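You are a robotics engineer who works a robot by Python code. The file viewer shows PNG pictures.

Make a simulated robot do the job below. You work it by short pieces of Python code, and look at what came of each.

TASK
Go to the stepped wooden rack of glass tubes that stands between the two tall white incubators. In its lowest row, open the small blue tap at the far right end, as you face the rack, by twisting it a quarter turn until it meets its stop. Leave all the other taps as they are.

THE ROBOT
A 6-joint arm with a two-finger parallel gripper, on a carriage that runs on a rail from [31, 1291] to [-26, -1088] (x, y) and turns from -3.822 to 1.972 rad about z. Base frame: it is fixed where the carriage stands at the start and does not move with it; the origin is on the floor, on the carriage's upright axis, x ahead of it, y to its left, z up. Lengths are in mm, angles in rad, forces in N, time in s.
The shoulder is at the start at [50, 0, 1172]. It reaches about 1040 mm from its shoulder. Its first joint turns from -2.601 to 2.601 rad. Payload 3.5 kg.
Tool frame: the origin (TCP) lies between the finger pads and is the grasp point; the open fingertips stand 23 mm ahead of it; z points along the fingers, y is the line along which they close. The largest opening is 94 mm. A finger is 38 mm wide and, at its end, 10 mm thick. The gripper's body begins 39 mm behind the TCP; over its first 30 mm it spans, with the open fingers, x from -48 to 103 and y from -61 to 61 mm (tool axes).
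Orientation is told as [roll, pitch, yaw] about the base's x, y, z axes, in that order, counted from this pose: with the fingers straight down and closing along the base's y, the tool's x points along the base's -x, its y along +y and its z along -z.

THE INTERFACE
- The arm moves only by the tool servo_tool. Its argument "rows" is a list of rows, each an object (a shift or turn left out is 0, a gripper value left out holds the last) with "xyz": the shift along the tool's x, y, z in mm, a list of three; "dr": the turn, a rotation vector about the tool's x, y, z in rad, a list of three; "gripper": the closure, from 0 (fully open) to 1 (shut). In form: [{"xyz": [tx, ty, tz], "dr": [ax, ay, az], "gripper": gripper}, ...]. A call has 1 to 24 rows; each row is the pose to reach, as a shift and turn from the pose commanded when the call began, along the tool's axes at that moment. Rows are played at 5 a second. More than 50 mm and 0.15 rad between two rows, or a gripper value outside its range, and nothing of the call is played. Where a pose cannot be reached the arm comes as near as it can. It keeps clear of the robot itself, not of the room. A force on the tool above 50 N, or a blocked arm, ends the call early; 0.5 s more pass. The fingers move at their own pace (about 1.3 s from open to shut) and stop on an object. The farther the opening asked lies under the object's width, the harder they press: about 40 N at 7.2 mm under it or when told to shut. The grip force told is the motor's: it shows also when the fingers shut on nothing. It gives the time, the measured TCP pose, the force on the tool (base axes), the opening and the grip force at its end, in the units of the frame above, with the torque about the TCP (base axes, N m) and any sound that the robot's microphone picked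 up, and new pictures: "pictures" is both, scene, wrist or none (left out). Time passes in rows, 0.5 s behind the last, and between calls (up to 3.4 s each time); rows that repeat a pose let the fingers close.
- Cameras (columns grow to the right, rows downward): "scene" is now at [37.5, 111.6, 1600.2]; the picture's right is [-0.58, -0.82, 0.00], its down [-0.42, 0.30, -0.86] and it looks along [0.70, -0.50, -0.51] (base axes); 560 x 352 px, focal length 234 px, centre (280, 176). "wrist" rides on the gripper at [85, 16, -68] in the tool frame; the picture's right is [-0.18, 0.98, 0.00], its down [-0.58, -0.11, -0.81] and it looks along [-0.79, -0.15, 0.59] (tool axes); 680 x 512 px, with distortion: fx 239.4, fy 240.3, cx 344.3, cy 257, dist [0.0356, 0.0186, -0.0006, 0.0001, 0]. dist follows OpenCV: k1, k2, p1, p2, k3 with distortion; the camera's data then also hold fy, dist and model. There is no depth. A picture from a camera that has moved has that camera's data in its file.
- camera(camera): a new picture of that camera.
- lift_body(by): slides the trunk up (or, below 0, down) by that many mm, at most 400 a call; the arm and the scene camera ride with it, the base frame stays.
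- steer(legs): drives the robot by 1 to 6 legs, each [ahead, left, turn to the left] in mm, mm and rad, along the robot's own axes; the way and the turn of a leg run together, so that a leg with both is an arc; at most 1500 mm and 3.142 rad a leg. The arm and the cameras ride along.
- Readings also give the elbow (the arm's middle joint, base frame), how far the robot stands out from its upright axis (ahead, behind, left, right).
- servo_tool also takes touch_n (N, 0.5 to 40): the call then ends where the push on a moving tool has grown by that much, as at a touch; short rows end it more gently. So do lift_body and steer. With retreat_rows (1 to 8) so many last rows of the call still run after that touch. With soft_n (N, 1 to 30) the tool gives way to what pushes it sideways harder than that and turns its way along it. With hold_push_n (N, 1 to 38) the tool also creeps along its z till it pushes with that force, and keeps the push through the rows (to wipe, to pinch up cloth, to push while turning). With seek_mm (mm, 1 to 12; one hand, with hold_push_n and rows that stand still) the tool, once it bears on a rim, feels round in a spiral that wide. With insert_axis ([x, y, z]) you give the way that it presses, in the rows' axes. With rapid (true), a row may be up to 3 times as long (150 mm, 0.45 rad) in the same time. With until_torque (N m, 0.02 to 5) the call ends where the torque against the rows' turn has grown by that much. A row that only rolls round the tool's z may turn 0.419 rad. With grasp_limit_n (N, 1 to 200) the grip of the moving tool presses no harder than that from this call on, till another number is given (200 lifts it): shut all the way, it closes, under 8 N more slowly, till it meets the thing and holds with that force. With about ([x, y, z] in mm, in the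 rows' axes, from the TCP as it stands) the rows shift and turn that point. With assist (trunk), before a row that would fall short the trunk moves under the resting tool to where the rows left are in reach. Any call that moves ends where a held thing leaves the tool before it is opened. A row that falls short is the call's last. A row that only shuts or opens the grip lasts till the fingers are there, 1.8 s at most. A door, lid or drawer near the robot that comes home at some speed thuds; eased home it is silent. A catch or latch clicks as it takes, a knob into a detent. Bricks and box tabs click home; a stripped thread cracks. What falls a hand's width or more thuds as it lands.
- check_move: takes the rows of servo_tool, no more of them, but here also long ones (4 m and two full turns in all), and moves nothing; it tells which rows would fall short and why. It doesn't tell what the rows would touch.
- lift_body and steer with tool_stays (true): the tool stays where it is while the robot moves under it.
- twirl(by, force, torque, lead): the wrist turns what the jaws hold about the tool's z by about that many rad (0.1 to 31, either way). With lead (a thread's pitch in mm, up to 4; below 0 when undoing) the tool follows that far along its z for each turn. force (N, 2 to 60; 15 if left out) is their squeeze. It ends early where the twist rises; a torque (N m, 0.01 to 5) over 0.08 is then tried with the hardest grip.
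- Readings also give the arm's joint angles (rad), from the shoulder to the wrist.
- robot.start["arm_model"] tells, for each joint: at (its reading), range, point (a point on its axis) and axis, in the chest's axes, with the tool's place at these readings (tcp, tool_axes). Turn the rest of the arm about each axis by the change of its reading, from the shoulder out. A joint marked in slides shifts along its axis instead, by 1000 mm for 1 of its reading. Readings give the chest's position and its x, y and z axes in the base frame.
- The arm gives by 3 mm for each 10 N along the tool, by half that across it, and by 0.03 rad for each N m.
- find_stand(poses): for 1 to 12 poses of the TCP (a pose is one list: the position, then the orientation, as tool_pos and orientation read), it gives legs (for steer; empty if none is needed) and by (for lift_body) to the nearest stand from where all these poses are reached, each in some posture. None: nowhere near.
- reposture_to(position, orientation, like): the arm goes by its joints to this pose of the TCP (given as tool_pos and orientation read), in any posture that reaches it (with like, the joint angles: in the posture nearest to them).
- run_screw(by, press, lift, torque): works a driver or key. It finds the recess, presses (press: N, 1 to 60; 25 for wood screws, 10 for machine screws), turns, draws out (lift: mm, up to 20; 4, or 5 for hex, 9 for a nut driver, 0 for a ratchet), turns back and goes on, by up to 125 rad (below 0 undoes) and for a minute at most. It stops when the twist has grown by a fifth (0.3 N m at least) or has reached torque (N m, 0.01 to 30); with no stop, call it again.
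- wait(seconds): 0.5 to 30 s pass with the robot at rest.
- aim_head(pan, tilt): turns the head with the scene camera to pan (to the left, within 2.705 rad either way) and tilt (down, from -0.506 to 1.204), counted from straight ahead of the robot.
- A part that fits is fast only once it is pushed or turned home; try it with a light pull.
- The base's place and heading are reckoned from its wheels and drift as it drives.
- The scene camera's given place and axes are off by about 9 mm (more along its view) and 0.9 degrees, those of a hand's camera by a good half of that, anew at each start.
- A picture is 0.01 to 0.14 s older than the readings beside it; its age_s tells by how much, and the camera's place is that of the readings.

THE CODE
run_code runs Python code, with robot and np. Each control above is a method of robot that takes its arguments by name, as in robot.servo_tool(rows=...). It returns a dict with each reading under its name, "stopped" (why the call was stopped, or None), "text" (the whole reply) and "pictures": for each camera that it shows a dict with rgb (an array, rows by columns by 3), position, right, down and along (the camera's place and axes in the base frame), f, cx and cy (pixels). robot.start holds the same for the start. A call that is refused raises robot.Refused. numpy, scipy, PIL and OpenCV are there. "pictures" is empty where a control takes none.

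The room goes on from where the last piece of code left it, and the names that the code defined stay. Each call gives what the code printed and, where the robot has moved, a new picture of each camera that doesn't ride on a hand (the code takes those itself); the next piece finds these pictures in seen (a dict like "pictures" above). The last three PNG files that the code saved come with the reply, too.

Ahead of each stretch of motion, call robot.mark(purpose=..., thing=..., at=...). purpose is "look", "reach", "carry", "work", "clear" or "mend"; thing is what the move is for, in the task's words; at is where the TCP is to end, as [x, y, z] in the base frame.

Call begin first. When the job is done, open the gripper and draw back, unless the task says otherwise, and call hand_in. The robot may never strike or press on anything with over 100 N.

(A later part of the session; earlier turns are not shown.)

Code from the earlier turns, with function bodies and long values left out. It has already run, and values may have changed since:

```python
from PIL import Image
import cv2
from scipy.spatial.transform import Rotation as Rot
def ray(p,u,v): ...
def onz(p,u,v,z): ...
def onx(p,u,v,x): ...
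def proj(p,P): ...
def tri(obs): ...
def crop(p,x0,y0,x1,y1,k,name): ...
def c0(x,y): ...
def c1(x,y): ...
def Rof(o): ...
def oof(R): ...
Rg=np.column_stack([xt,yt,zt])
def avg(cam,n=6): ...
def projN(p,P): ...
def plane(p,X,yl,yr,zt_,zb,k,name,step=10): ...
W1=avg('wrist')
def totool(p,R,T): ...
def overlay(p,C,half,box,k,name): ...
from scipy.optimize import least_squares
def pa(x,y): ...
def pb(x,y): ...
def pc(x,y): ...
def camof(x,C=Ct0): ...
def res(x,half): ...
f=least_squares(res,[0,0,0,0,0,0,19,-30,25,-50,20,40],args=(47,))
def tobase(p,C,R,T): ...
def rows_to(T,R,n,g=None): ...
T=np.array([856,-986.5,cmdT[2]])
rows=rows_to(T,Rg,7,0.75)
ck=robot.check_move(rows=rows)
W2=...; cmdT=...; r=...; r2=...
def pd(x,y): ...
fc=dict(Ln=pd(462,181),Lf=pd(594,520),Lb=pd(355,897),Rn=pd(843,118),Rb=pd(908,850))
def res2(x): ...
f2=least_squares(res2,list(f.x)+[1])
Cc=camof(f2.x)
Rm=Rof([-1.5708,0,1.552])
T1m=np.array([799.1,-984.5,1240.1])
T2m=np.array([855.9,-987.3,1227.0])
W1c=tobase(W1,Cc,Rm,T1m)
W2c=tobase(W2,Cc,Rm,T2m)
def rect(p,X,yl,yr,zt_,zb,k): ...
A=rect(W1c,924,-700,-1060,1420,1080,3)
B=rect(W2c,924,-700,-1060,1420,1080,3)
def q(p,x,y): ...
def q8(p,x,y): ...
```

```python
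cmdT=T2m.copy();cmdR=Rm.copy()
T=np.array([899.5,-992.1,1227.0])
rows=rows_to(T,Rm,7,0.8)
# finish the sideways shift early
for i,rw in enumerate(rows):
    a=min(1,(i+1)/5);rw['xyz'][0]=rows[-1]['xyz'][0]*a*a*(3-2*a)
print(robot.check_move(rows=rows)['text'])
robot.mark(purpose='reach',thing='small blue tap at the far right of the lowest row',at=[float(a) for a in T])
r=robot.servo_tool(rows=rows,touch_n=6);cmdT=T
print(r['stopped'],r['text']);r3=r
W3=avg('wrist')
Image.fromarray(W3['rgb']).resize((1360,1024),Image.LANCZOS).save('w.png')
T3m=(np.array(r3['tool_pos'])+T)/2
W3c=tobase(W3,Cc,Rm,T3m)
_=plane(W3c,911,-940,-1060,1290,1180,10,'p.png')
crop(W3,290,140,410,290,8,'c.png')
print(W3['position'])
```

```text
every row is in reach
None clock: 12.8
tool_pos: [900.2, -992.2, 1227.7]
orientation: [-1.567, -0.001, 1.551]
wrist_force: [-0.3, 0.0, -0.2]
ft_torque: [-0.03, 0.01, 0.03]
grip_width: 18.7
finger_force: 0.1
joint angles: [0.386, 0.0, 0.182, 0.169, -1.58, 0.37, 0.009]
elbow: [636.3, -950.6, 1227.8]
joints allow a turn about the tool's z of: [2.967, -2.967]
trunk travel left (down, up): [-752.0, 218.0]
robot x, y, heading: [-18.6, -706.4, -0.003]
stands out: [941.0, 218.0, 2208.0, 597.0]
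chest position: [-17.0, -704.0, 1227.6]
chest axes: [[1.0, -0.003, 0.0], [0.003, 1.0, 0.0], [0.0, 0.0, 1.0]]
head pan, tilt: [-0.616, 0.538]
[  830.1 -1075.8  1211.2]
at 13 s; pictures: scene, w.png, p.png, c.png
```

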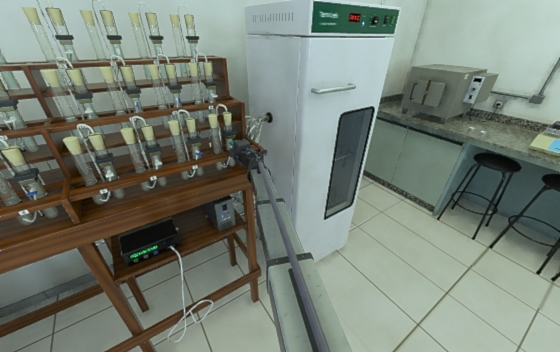

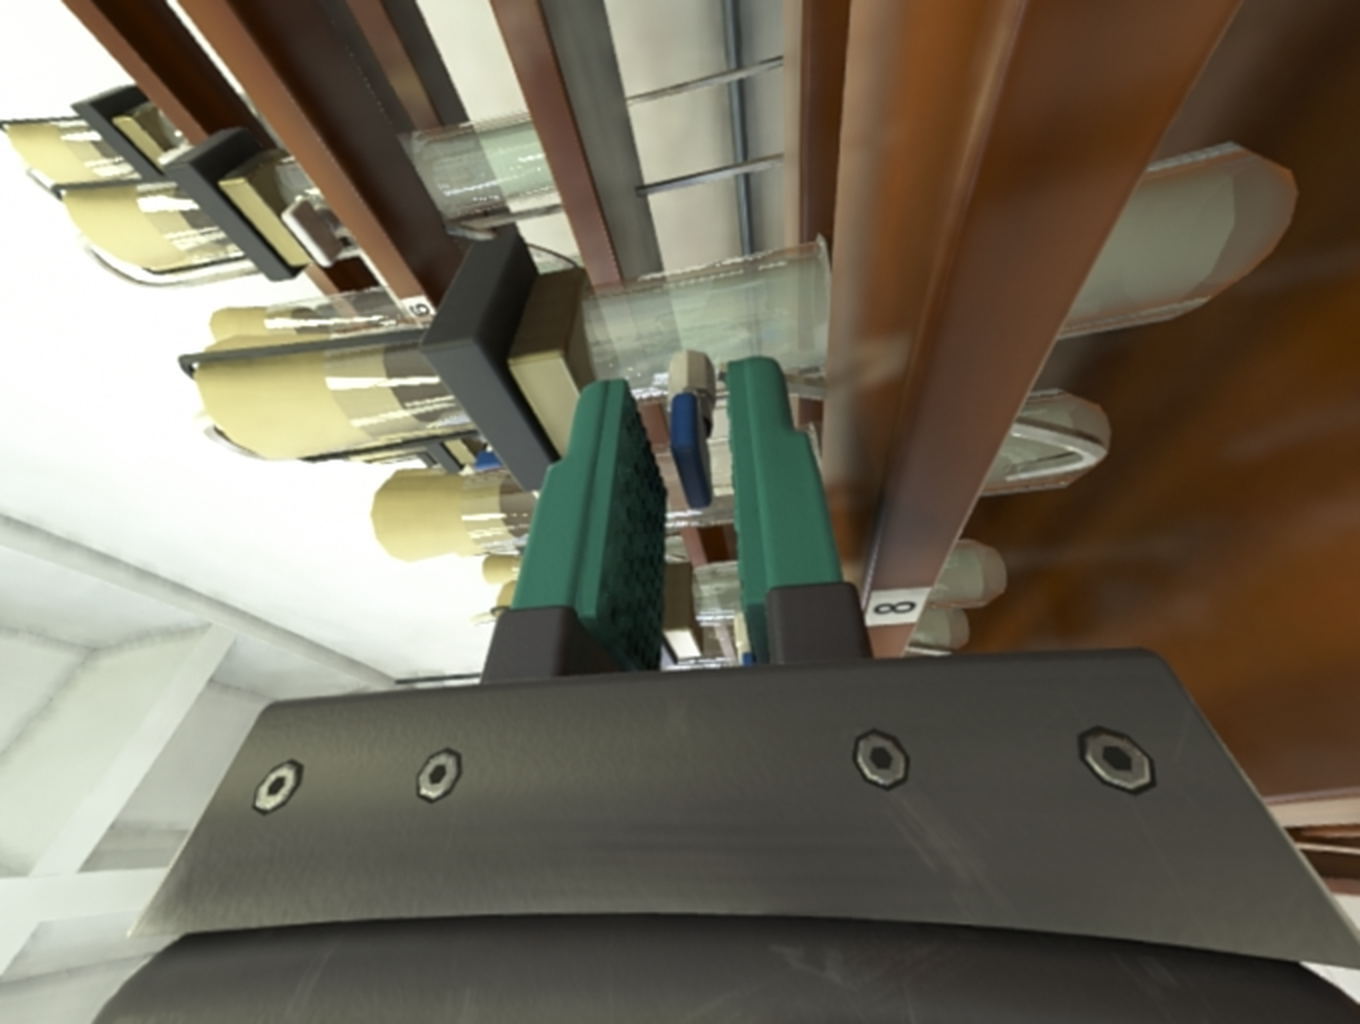

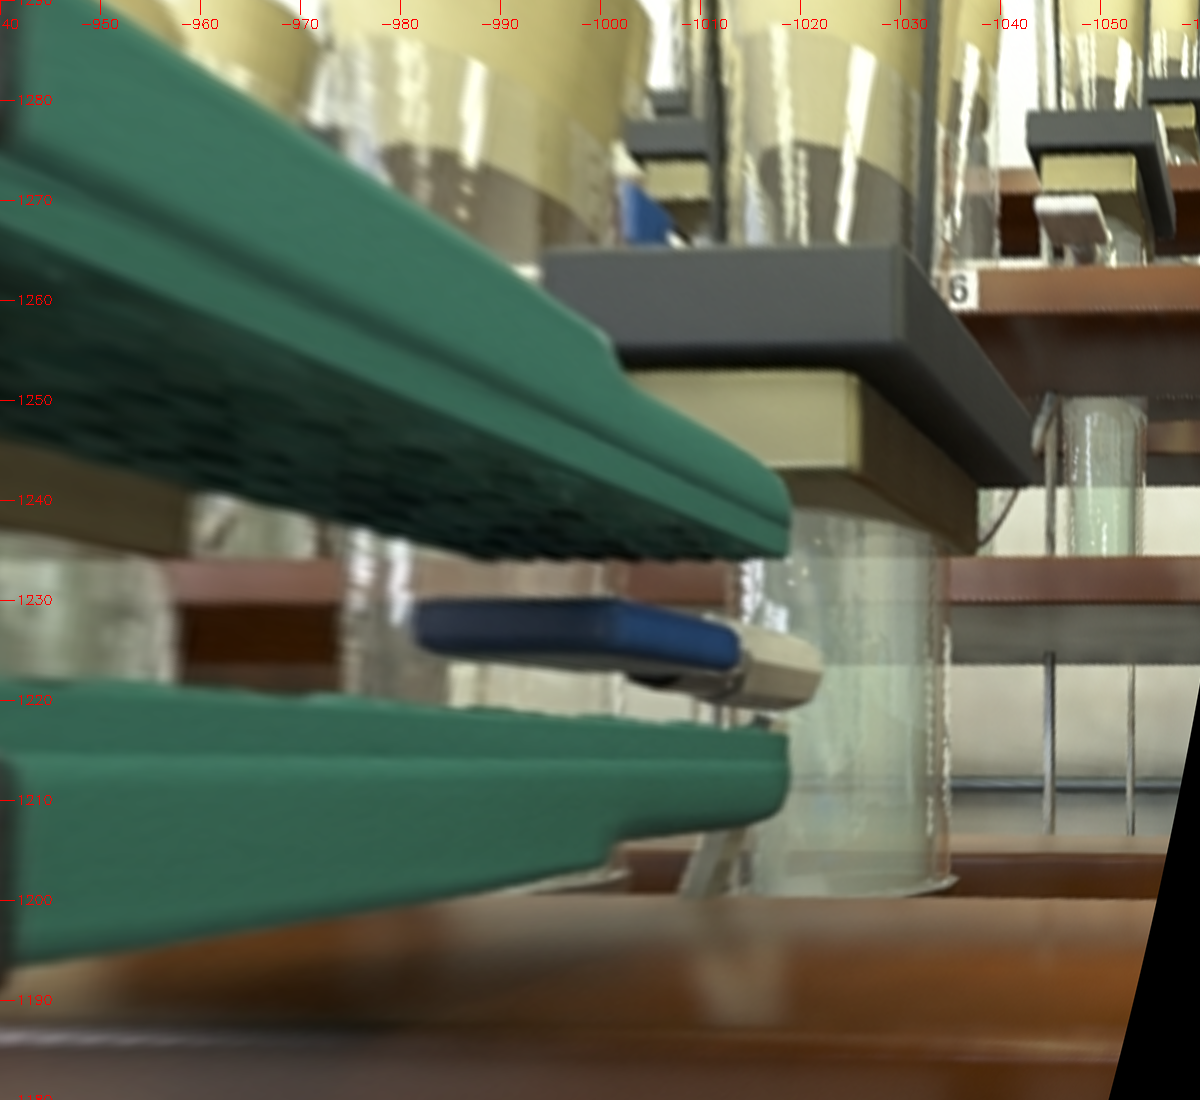

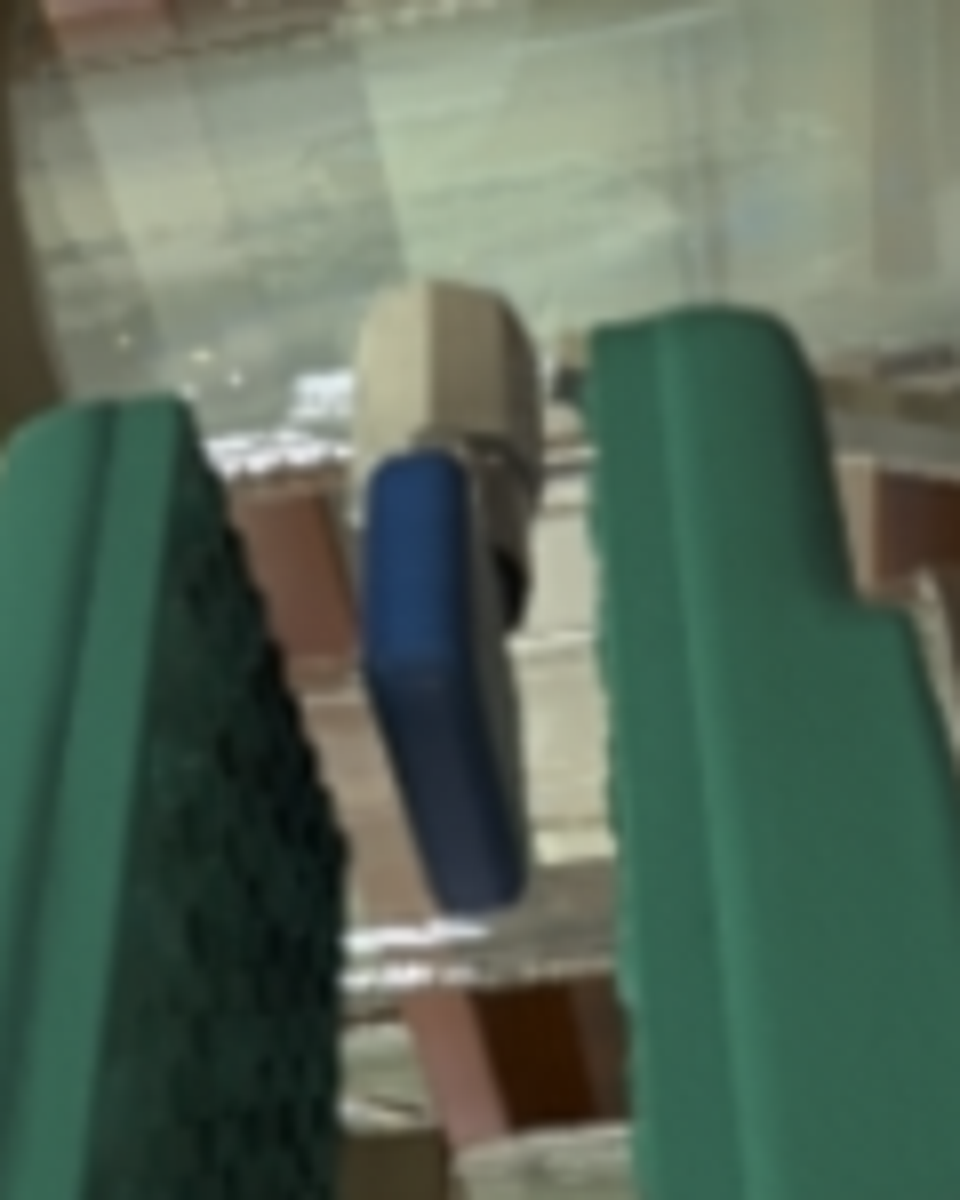

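```python
robot.mark(purpose='work',thing='small blue tap at the far right of the lowest row',at=[float(a) for a in T])
r=robot.servo_tool(rows=[dict(gripper=1.0)],grasp_limit_n=20)
print(r['stopped'],r['text'])
W4=avg('wrist',3)
crop(W4,290,140,410,290,8,'c.png')
print(robot.check_move(rows=[dict(dr=[0,0,-0.2*i]) for i in range(1,10)])['text'])
```

```text
None clock: 14.1
tool_pos: [900.1, -992.0, 1227.7]
orientation: [-1.571, 0.0, 1.552]
wrist_force: [-0.5, 0.1, -0.7]
mean force: [0.01, 0.0, -0.02]
ft_torque: [-0.02, -0.01, -0.04]
grip_width: 5.8
finger_force: 40.4
joint angles: [0.386, 0.0, 0.18, 0.169, -1.576, 0.37, 0.005]
elbow: [636.3, -950.6, 1227.8]
joints allow a turn about the tool's z of: [2.967, -2.967]
trunk travel left (down, up): [-752.0, 218.0]
robot x, y, heading: [-18.6, -706.4, -0.003]
stands out: [941.0, 219.0, 2208.0, 597.0]
chest position: [-16.8, -704.0, 1227.5]
chest axes: [[1.0, -0.0029, -0.0002], [0.0029, 1.0, 0.0], [0.0002, 0.0, 1.0]]
head pan, tilt: [-0.616, 0.538]
every row is in reach
at 14 s; pictures: scene, c.png
```

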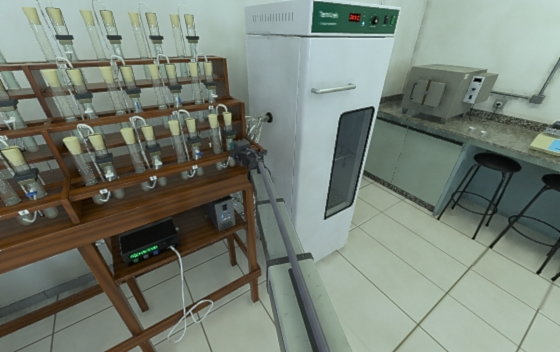

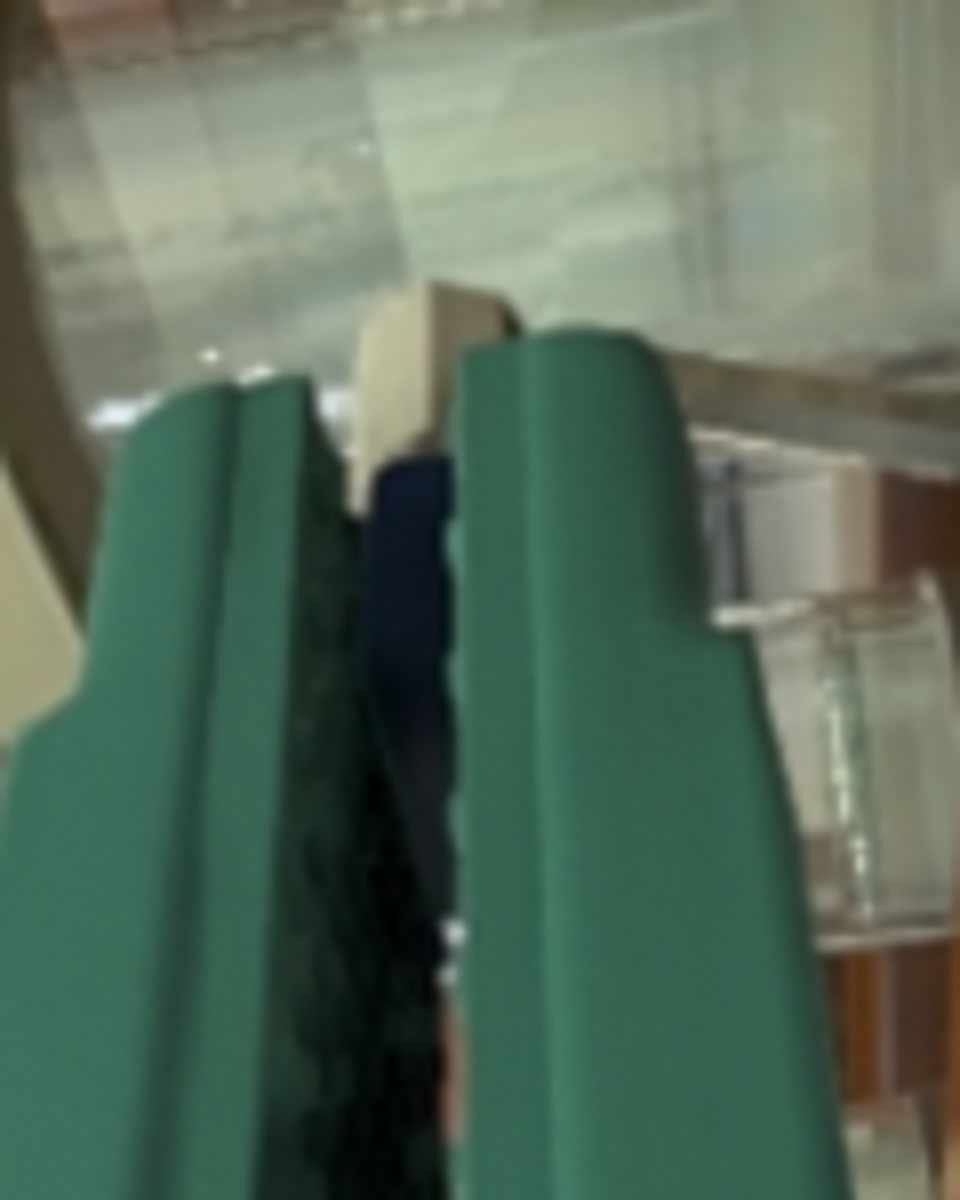

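```python
inc=[0.015,0.02,0.025,0.03,0.05,0.08,0.11,0.13,0.14,0.14,0.14,0.14,0.13,0.12,0.10,0.07,0.05,0.035,0.025,0.02,0.02,0.02,0.02,0.02]
rows=[dict(dr=[0,0,-float(a)]) for a in np.cumsum(inc)]
robot.mark(purpose='work',thing='small blue tap at the far right of the lowest row',at=[float(a) for a in T])
r=robot.servo_tool(rows=rows,until_torque=0.2,grasp_limit_n=20)
print(r['stopped'],r['text'])
def rollof(r): return Rot.from_matrix(Rm.T@Rof(r['orientation'])).as_rotvec()
print(rollof(r))
W5=avg('wrist',3)
Image.fromarray(W5['rgb']).resize((1360,1024),Image.LANCZOS).save('w.png')
crop(W5,290,140,410,290,8,'c.png')
```

```text
stopped in row 23: the torque grew by the amount asked; the commanded pose is now the measured one clock: 19.0
tool_pos: [900.1, -992.3, 1227.4]
orientation: [0.058, 1.568, -3.105]
wrist_force: [0.3, -0.9, -0.4]
ft_torque: [-0.01, -0.04, -0.06]
grip_width: 5.8
finger_force: 20.2
joint angles: [0.386, 0.0, 0.18, 0.171, -1.578, 0.367, -1.564]
elbow: [635.2, -950.8, 1228.7]
joints allow a turn about the tool's z of: [4.538, -1.396]
trunk travel left (down, up): [-752.0, 218.0]
robot x, y, heading: [-18.6, -706.4, -0.003]
stands out: [941.0, 219.0, 2208.0, 597.0]
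chest position: [-17.0, -704.0, 1227.2]
chest axes: [[1.0, -0.0028, 0.0], [0.0028, 1.0, 0.0], [0.0, 0.0, 1.0]]
head pan, tilt: [-0.616, 0.538]
stopped in row 23: the torque grew by the amount asked; the commanded pose is now the measured one
[-4.24636670e-03 -1.44901465e-04 -1.57095269e+00]
at 19 s; pictures: scene, w.png, c.png
```

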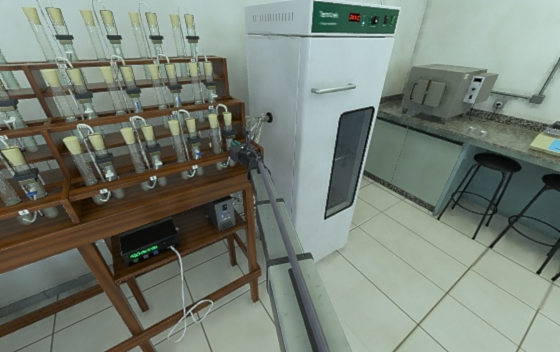

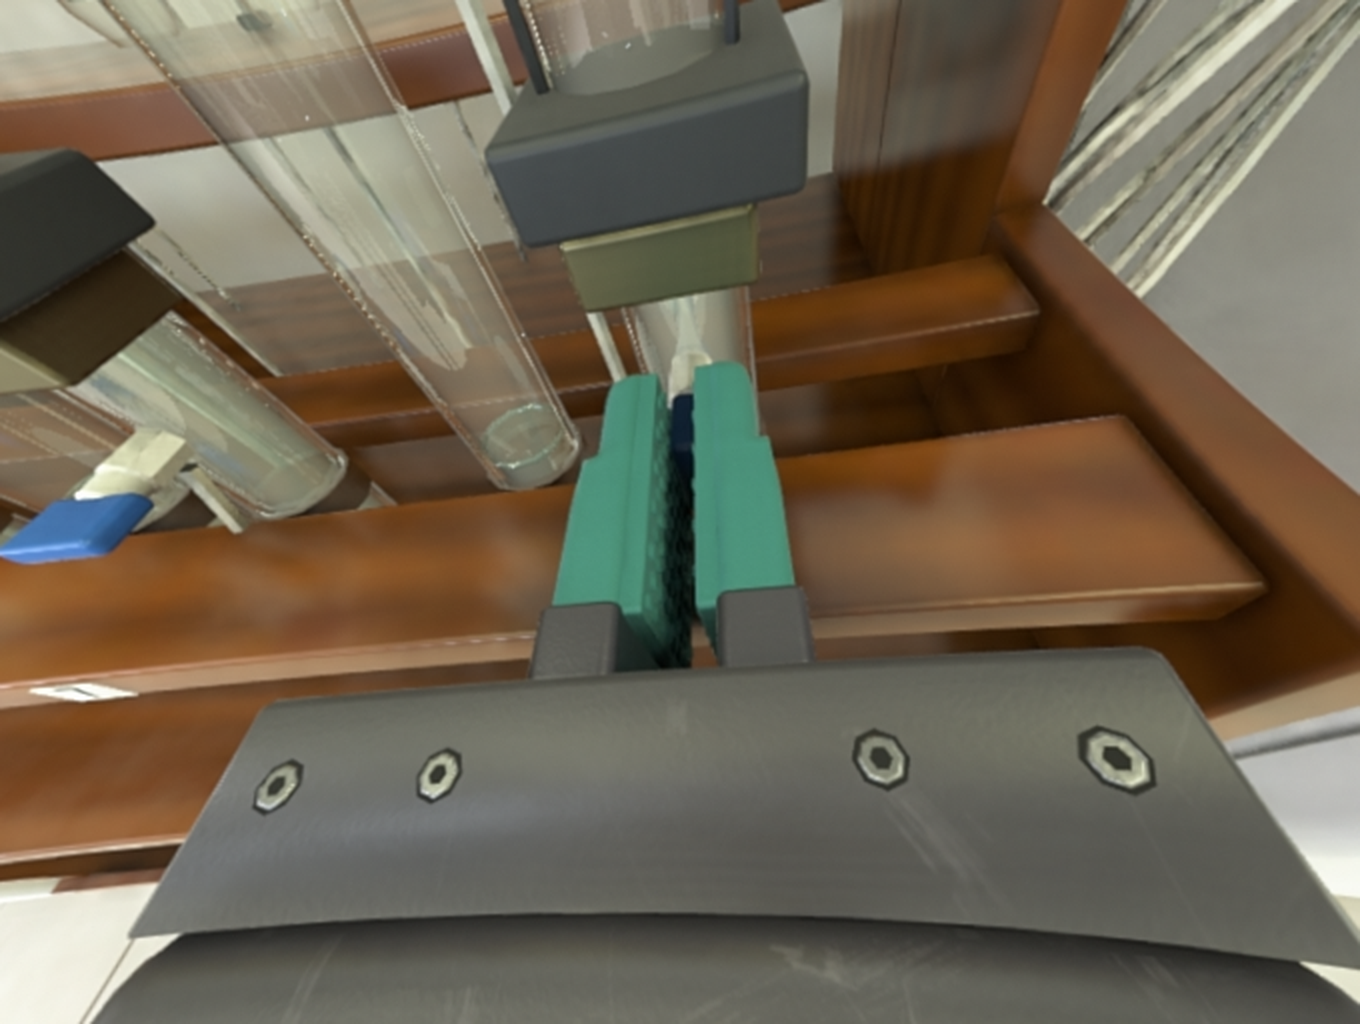

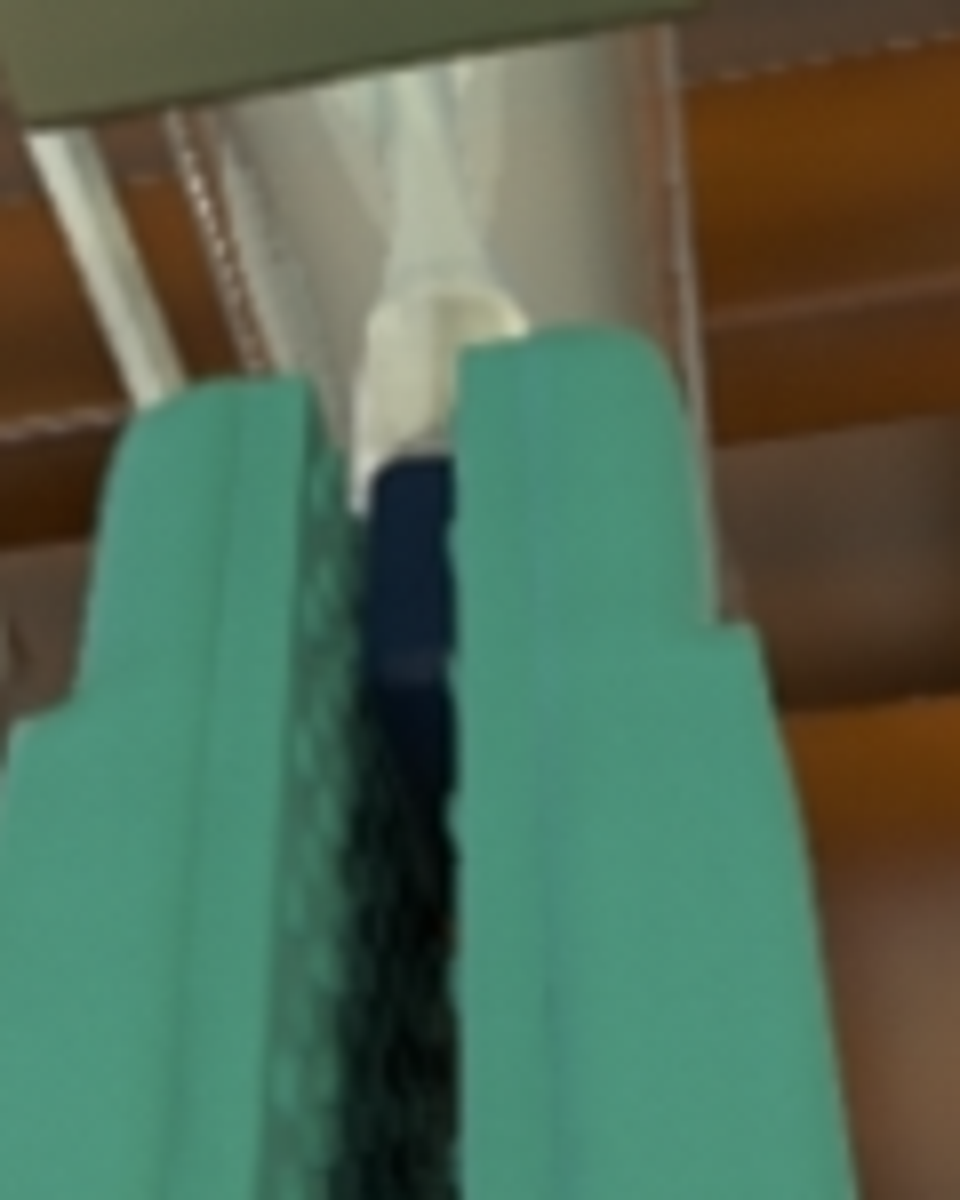

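```python
robot.mark(purpose='clear',thing='small blue tap at the far right of the lowest row',at=[760,-989.6,1227.4])
rows=[dict(gripper=0.8)]
n=8
for i in range(1,n+1):
    a=i/n;a=a*a*(3-2*a)
    rows.append(dict(xyz=[0,0,-140*a],gripper=0.0))
r=robot.servo_tool(rows=rows)
print(r['stopped'],r['text'])
W6=avg('wrist',4)
Image.fromarray(W6['rgb']).resize((1360,1024),Image.LANCZOS).save('w.png')
W6c=tobase(W6,Cc,Rof(r['orientation']),np.array(r['tool_pos']))
_=plane(W6c,911,-800,-1060,1300,1160,5,'p.png',20)
S6=avg('scene',4)
crop(S6,0,0,290,240,5,'c.png')
```

```text
None clock: 21.4
tool_pos: [758.7, -989.0, 1227.7]
orientation: [-0.166, 1.57, 2.953]
wrist_force: [0.2, 0.0, 0.2]
ft_torque: [0.0, -0.01, 0.01]
grip_width: 93.8
finger_force: 0.0
joint angles: [0.466, 0.0, 0.115, 0.106, -1.573, 0.447, -1.569]
elbow: [497.8, -940.4, 1226.9]
joints allow a turn about the tool's z of: [4.538, -1.396]
trunk travel left (down, up): [-752.0, 218.0]
robot x, y, heading: [-18.6, -706.4, -0.003]
stands out: [801.0, 218.0, 2208.0, 597.0]
chest position: [-17.0, -703.9, 1227.1]
chest axes: [[1.0, -0.0029, 0.0], [0.0029, 1.0, 0.0], [0.0, 0.0, 1.0]]
head pan, tilt: [-0.616, 0.538]
at 21 s; pictures: scene, w.png, p.png, c.png
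```

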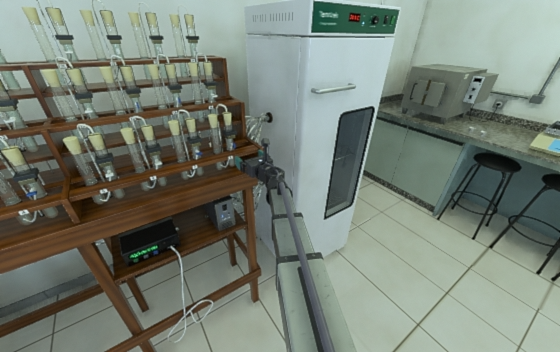

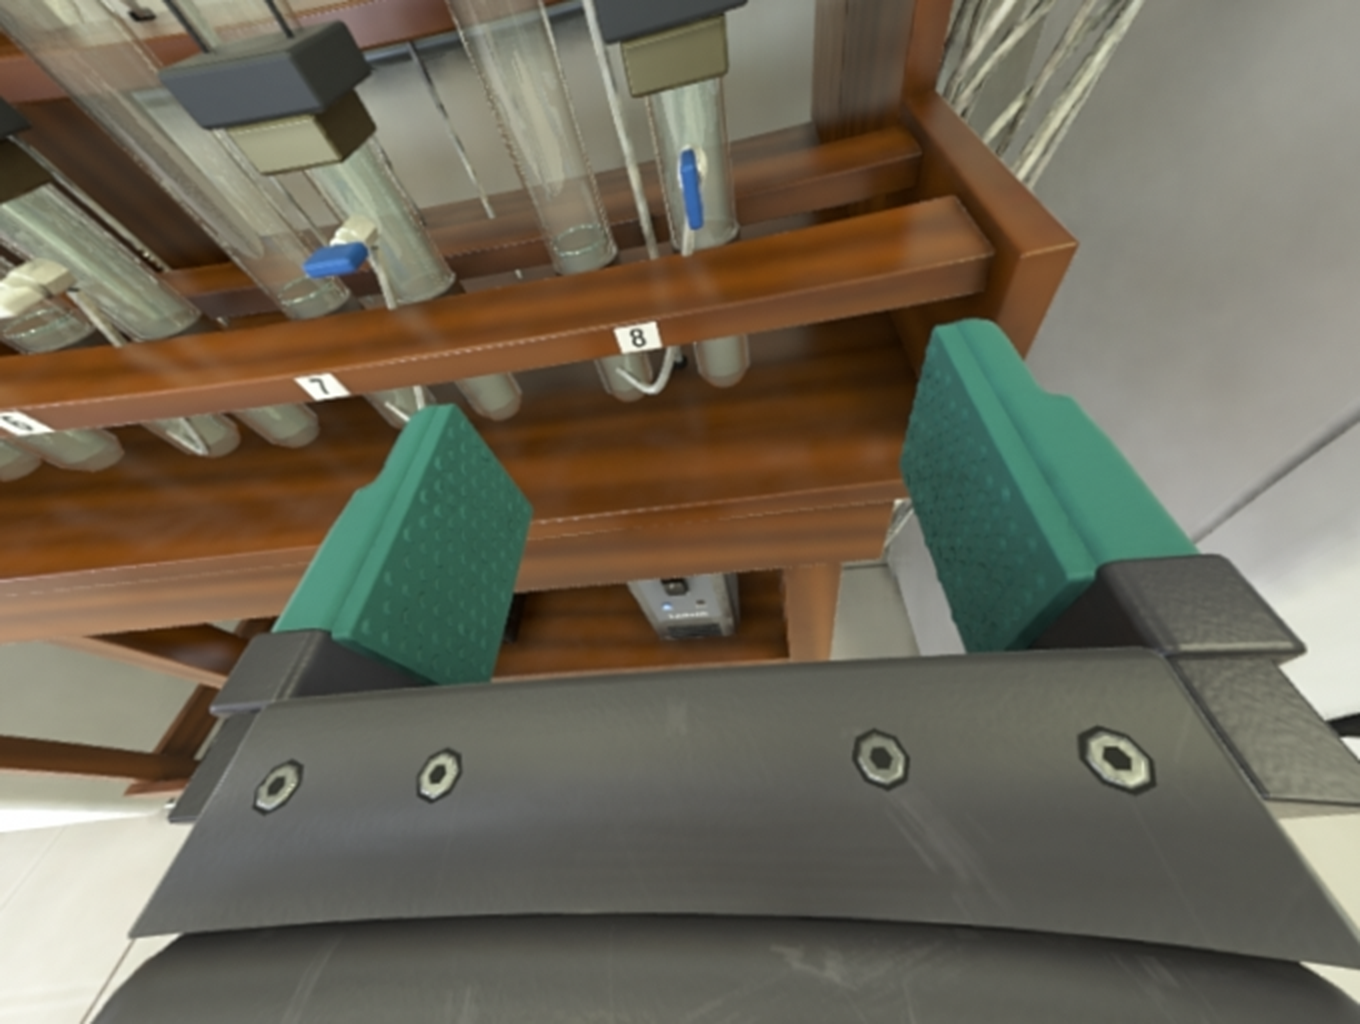

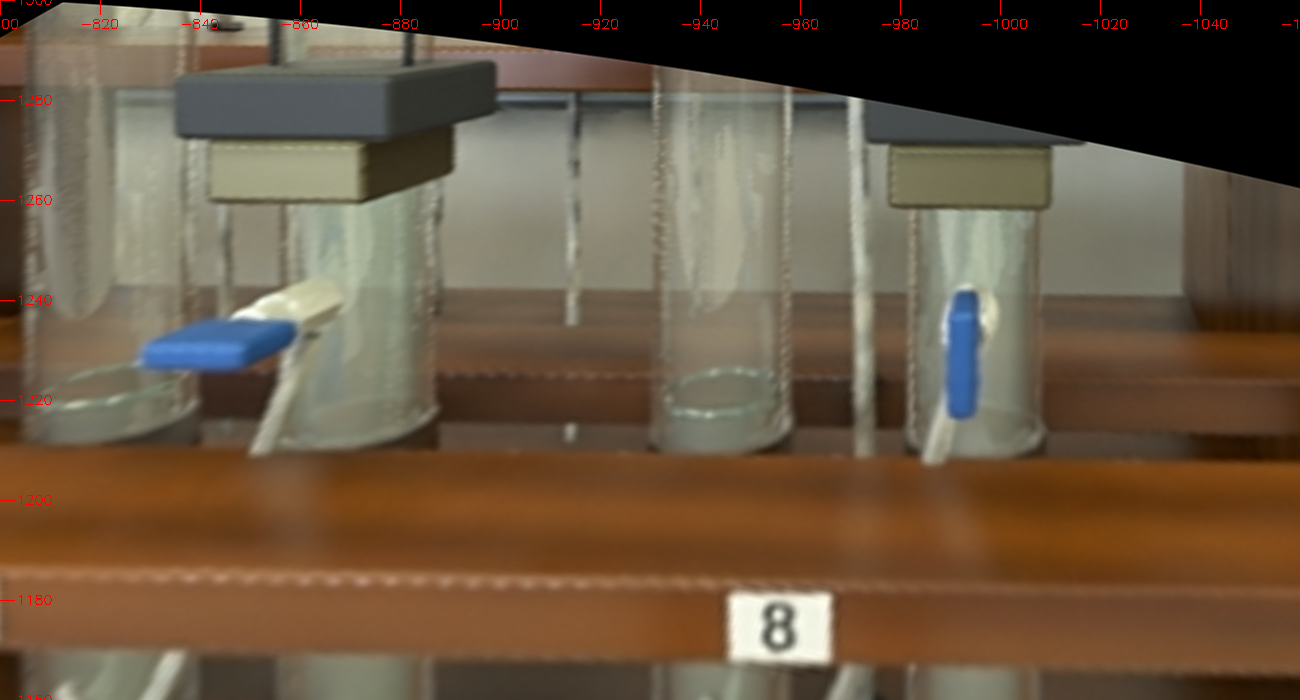

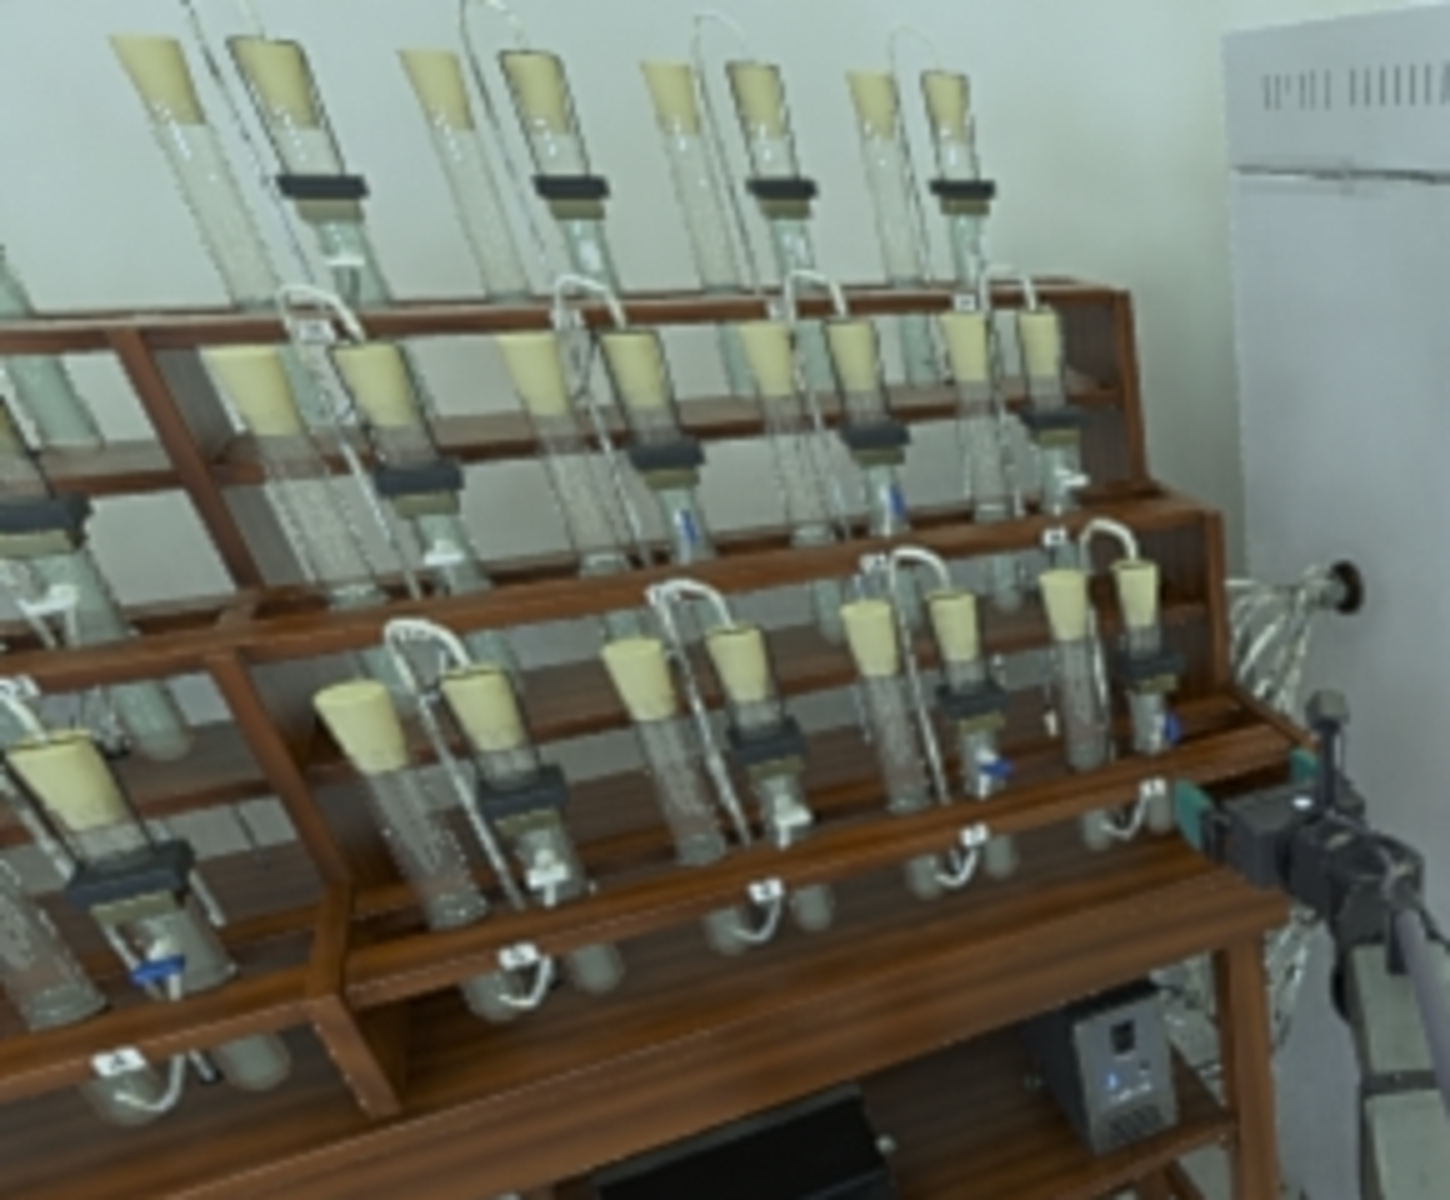

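Request:
hand_in()

```text
Handed in.
```

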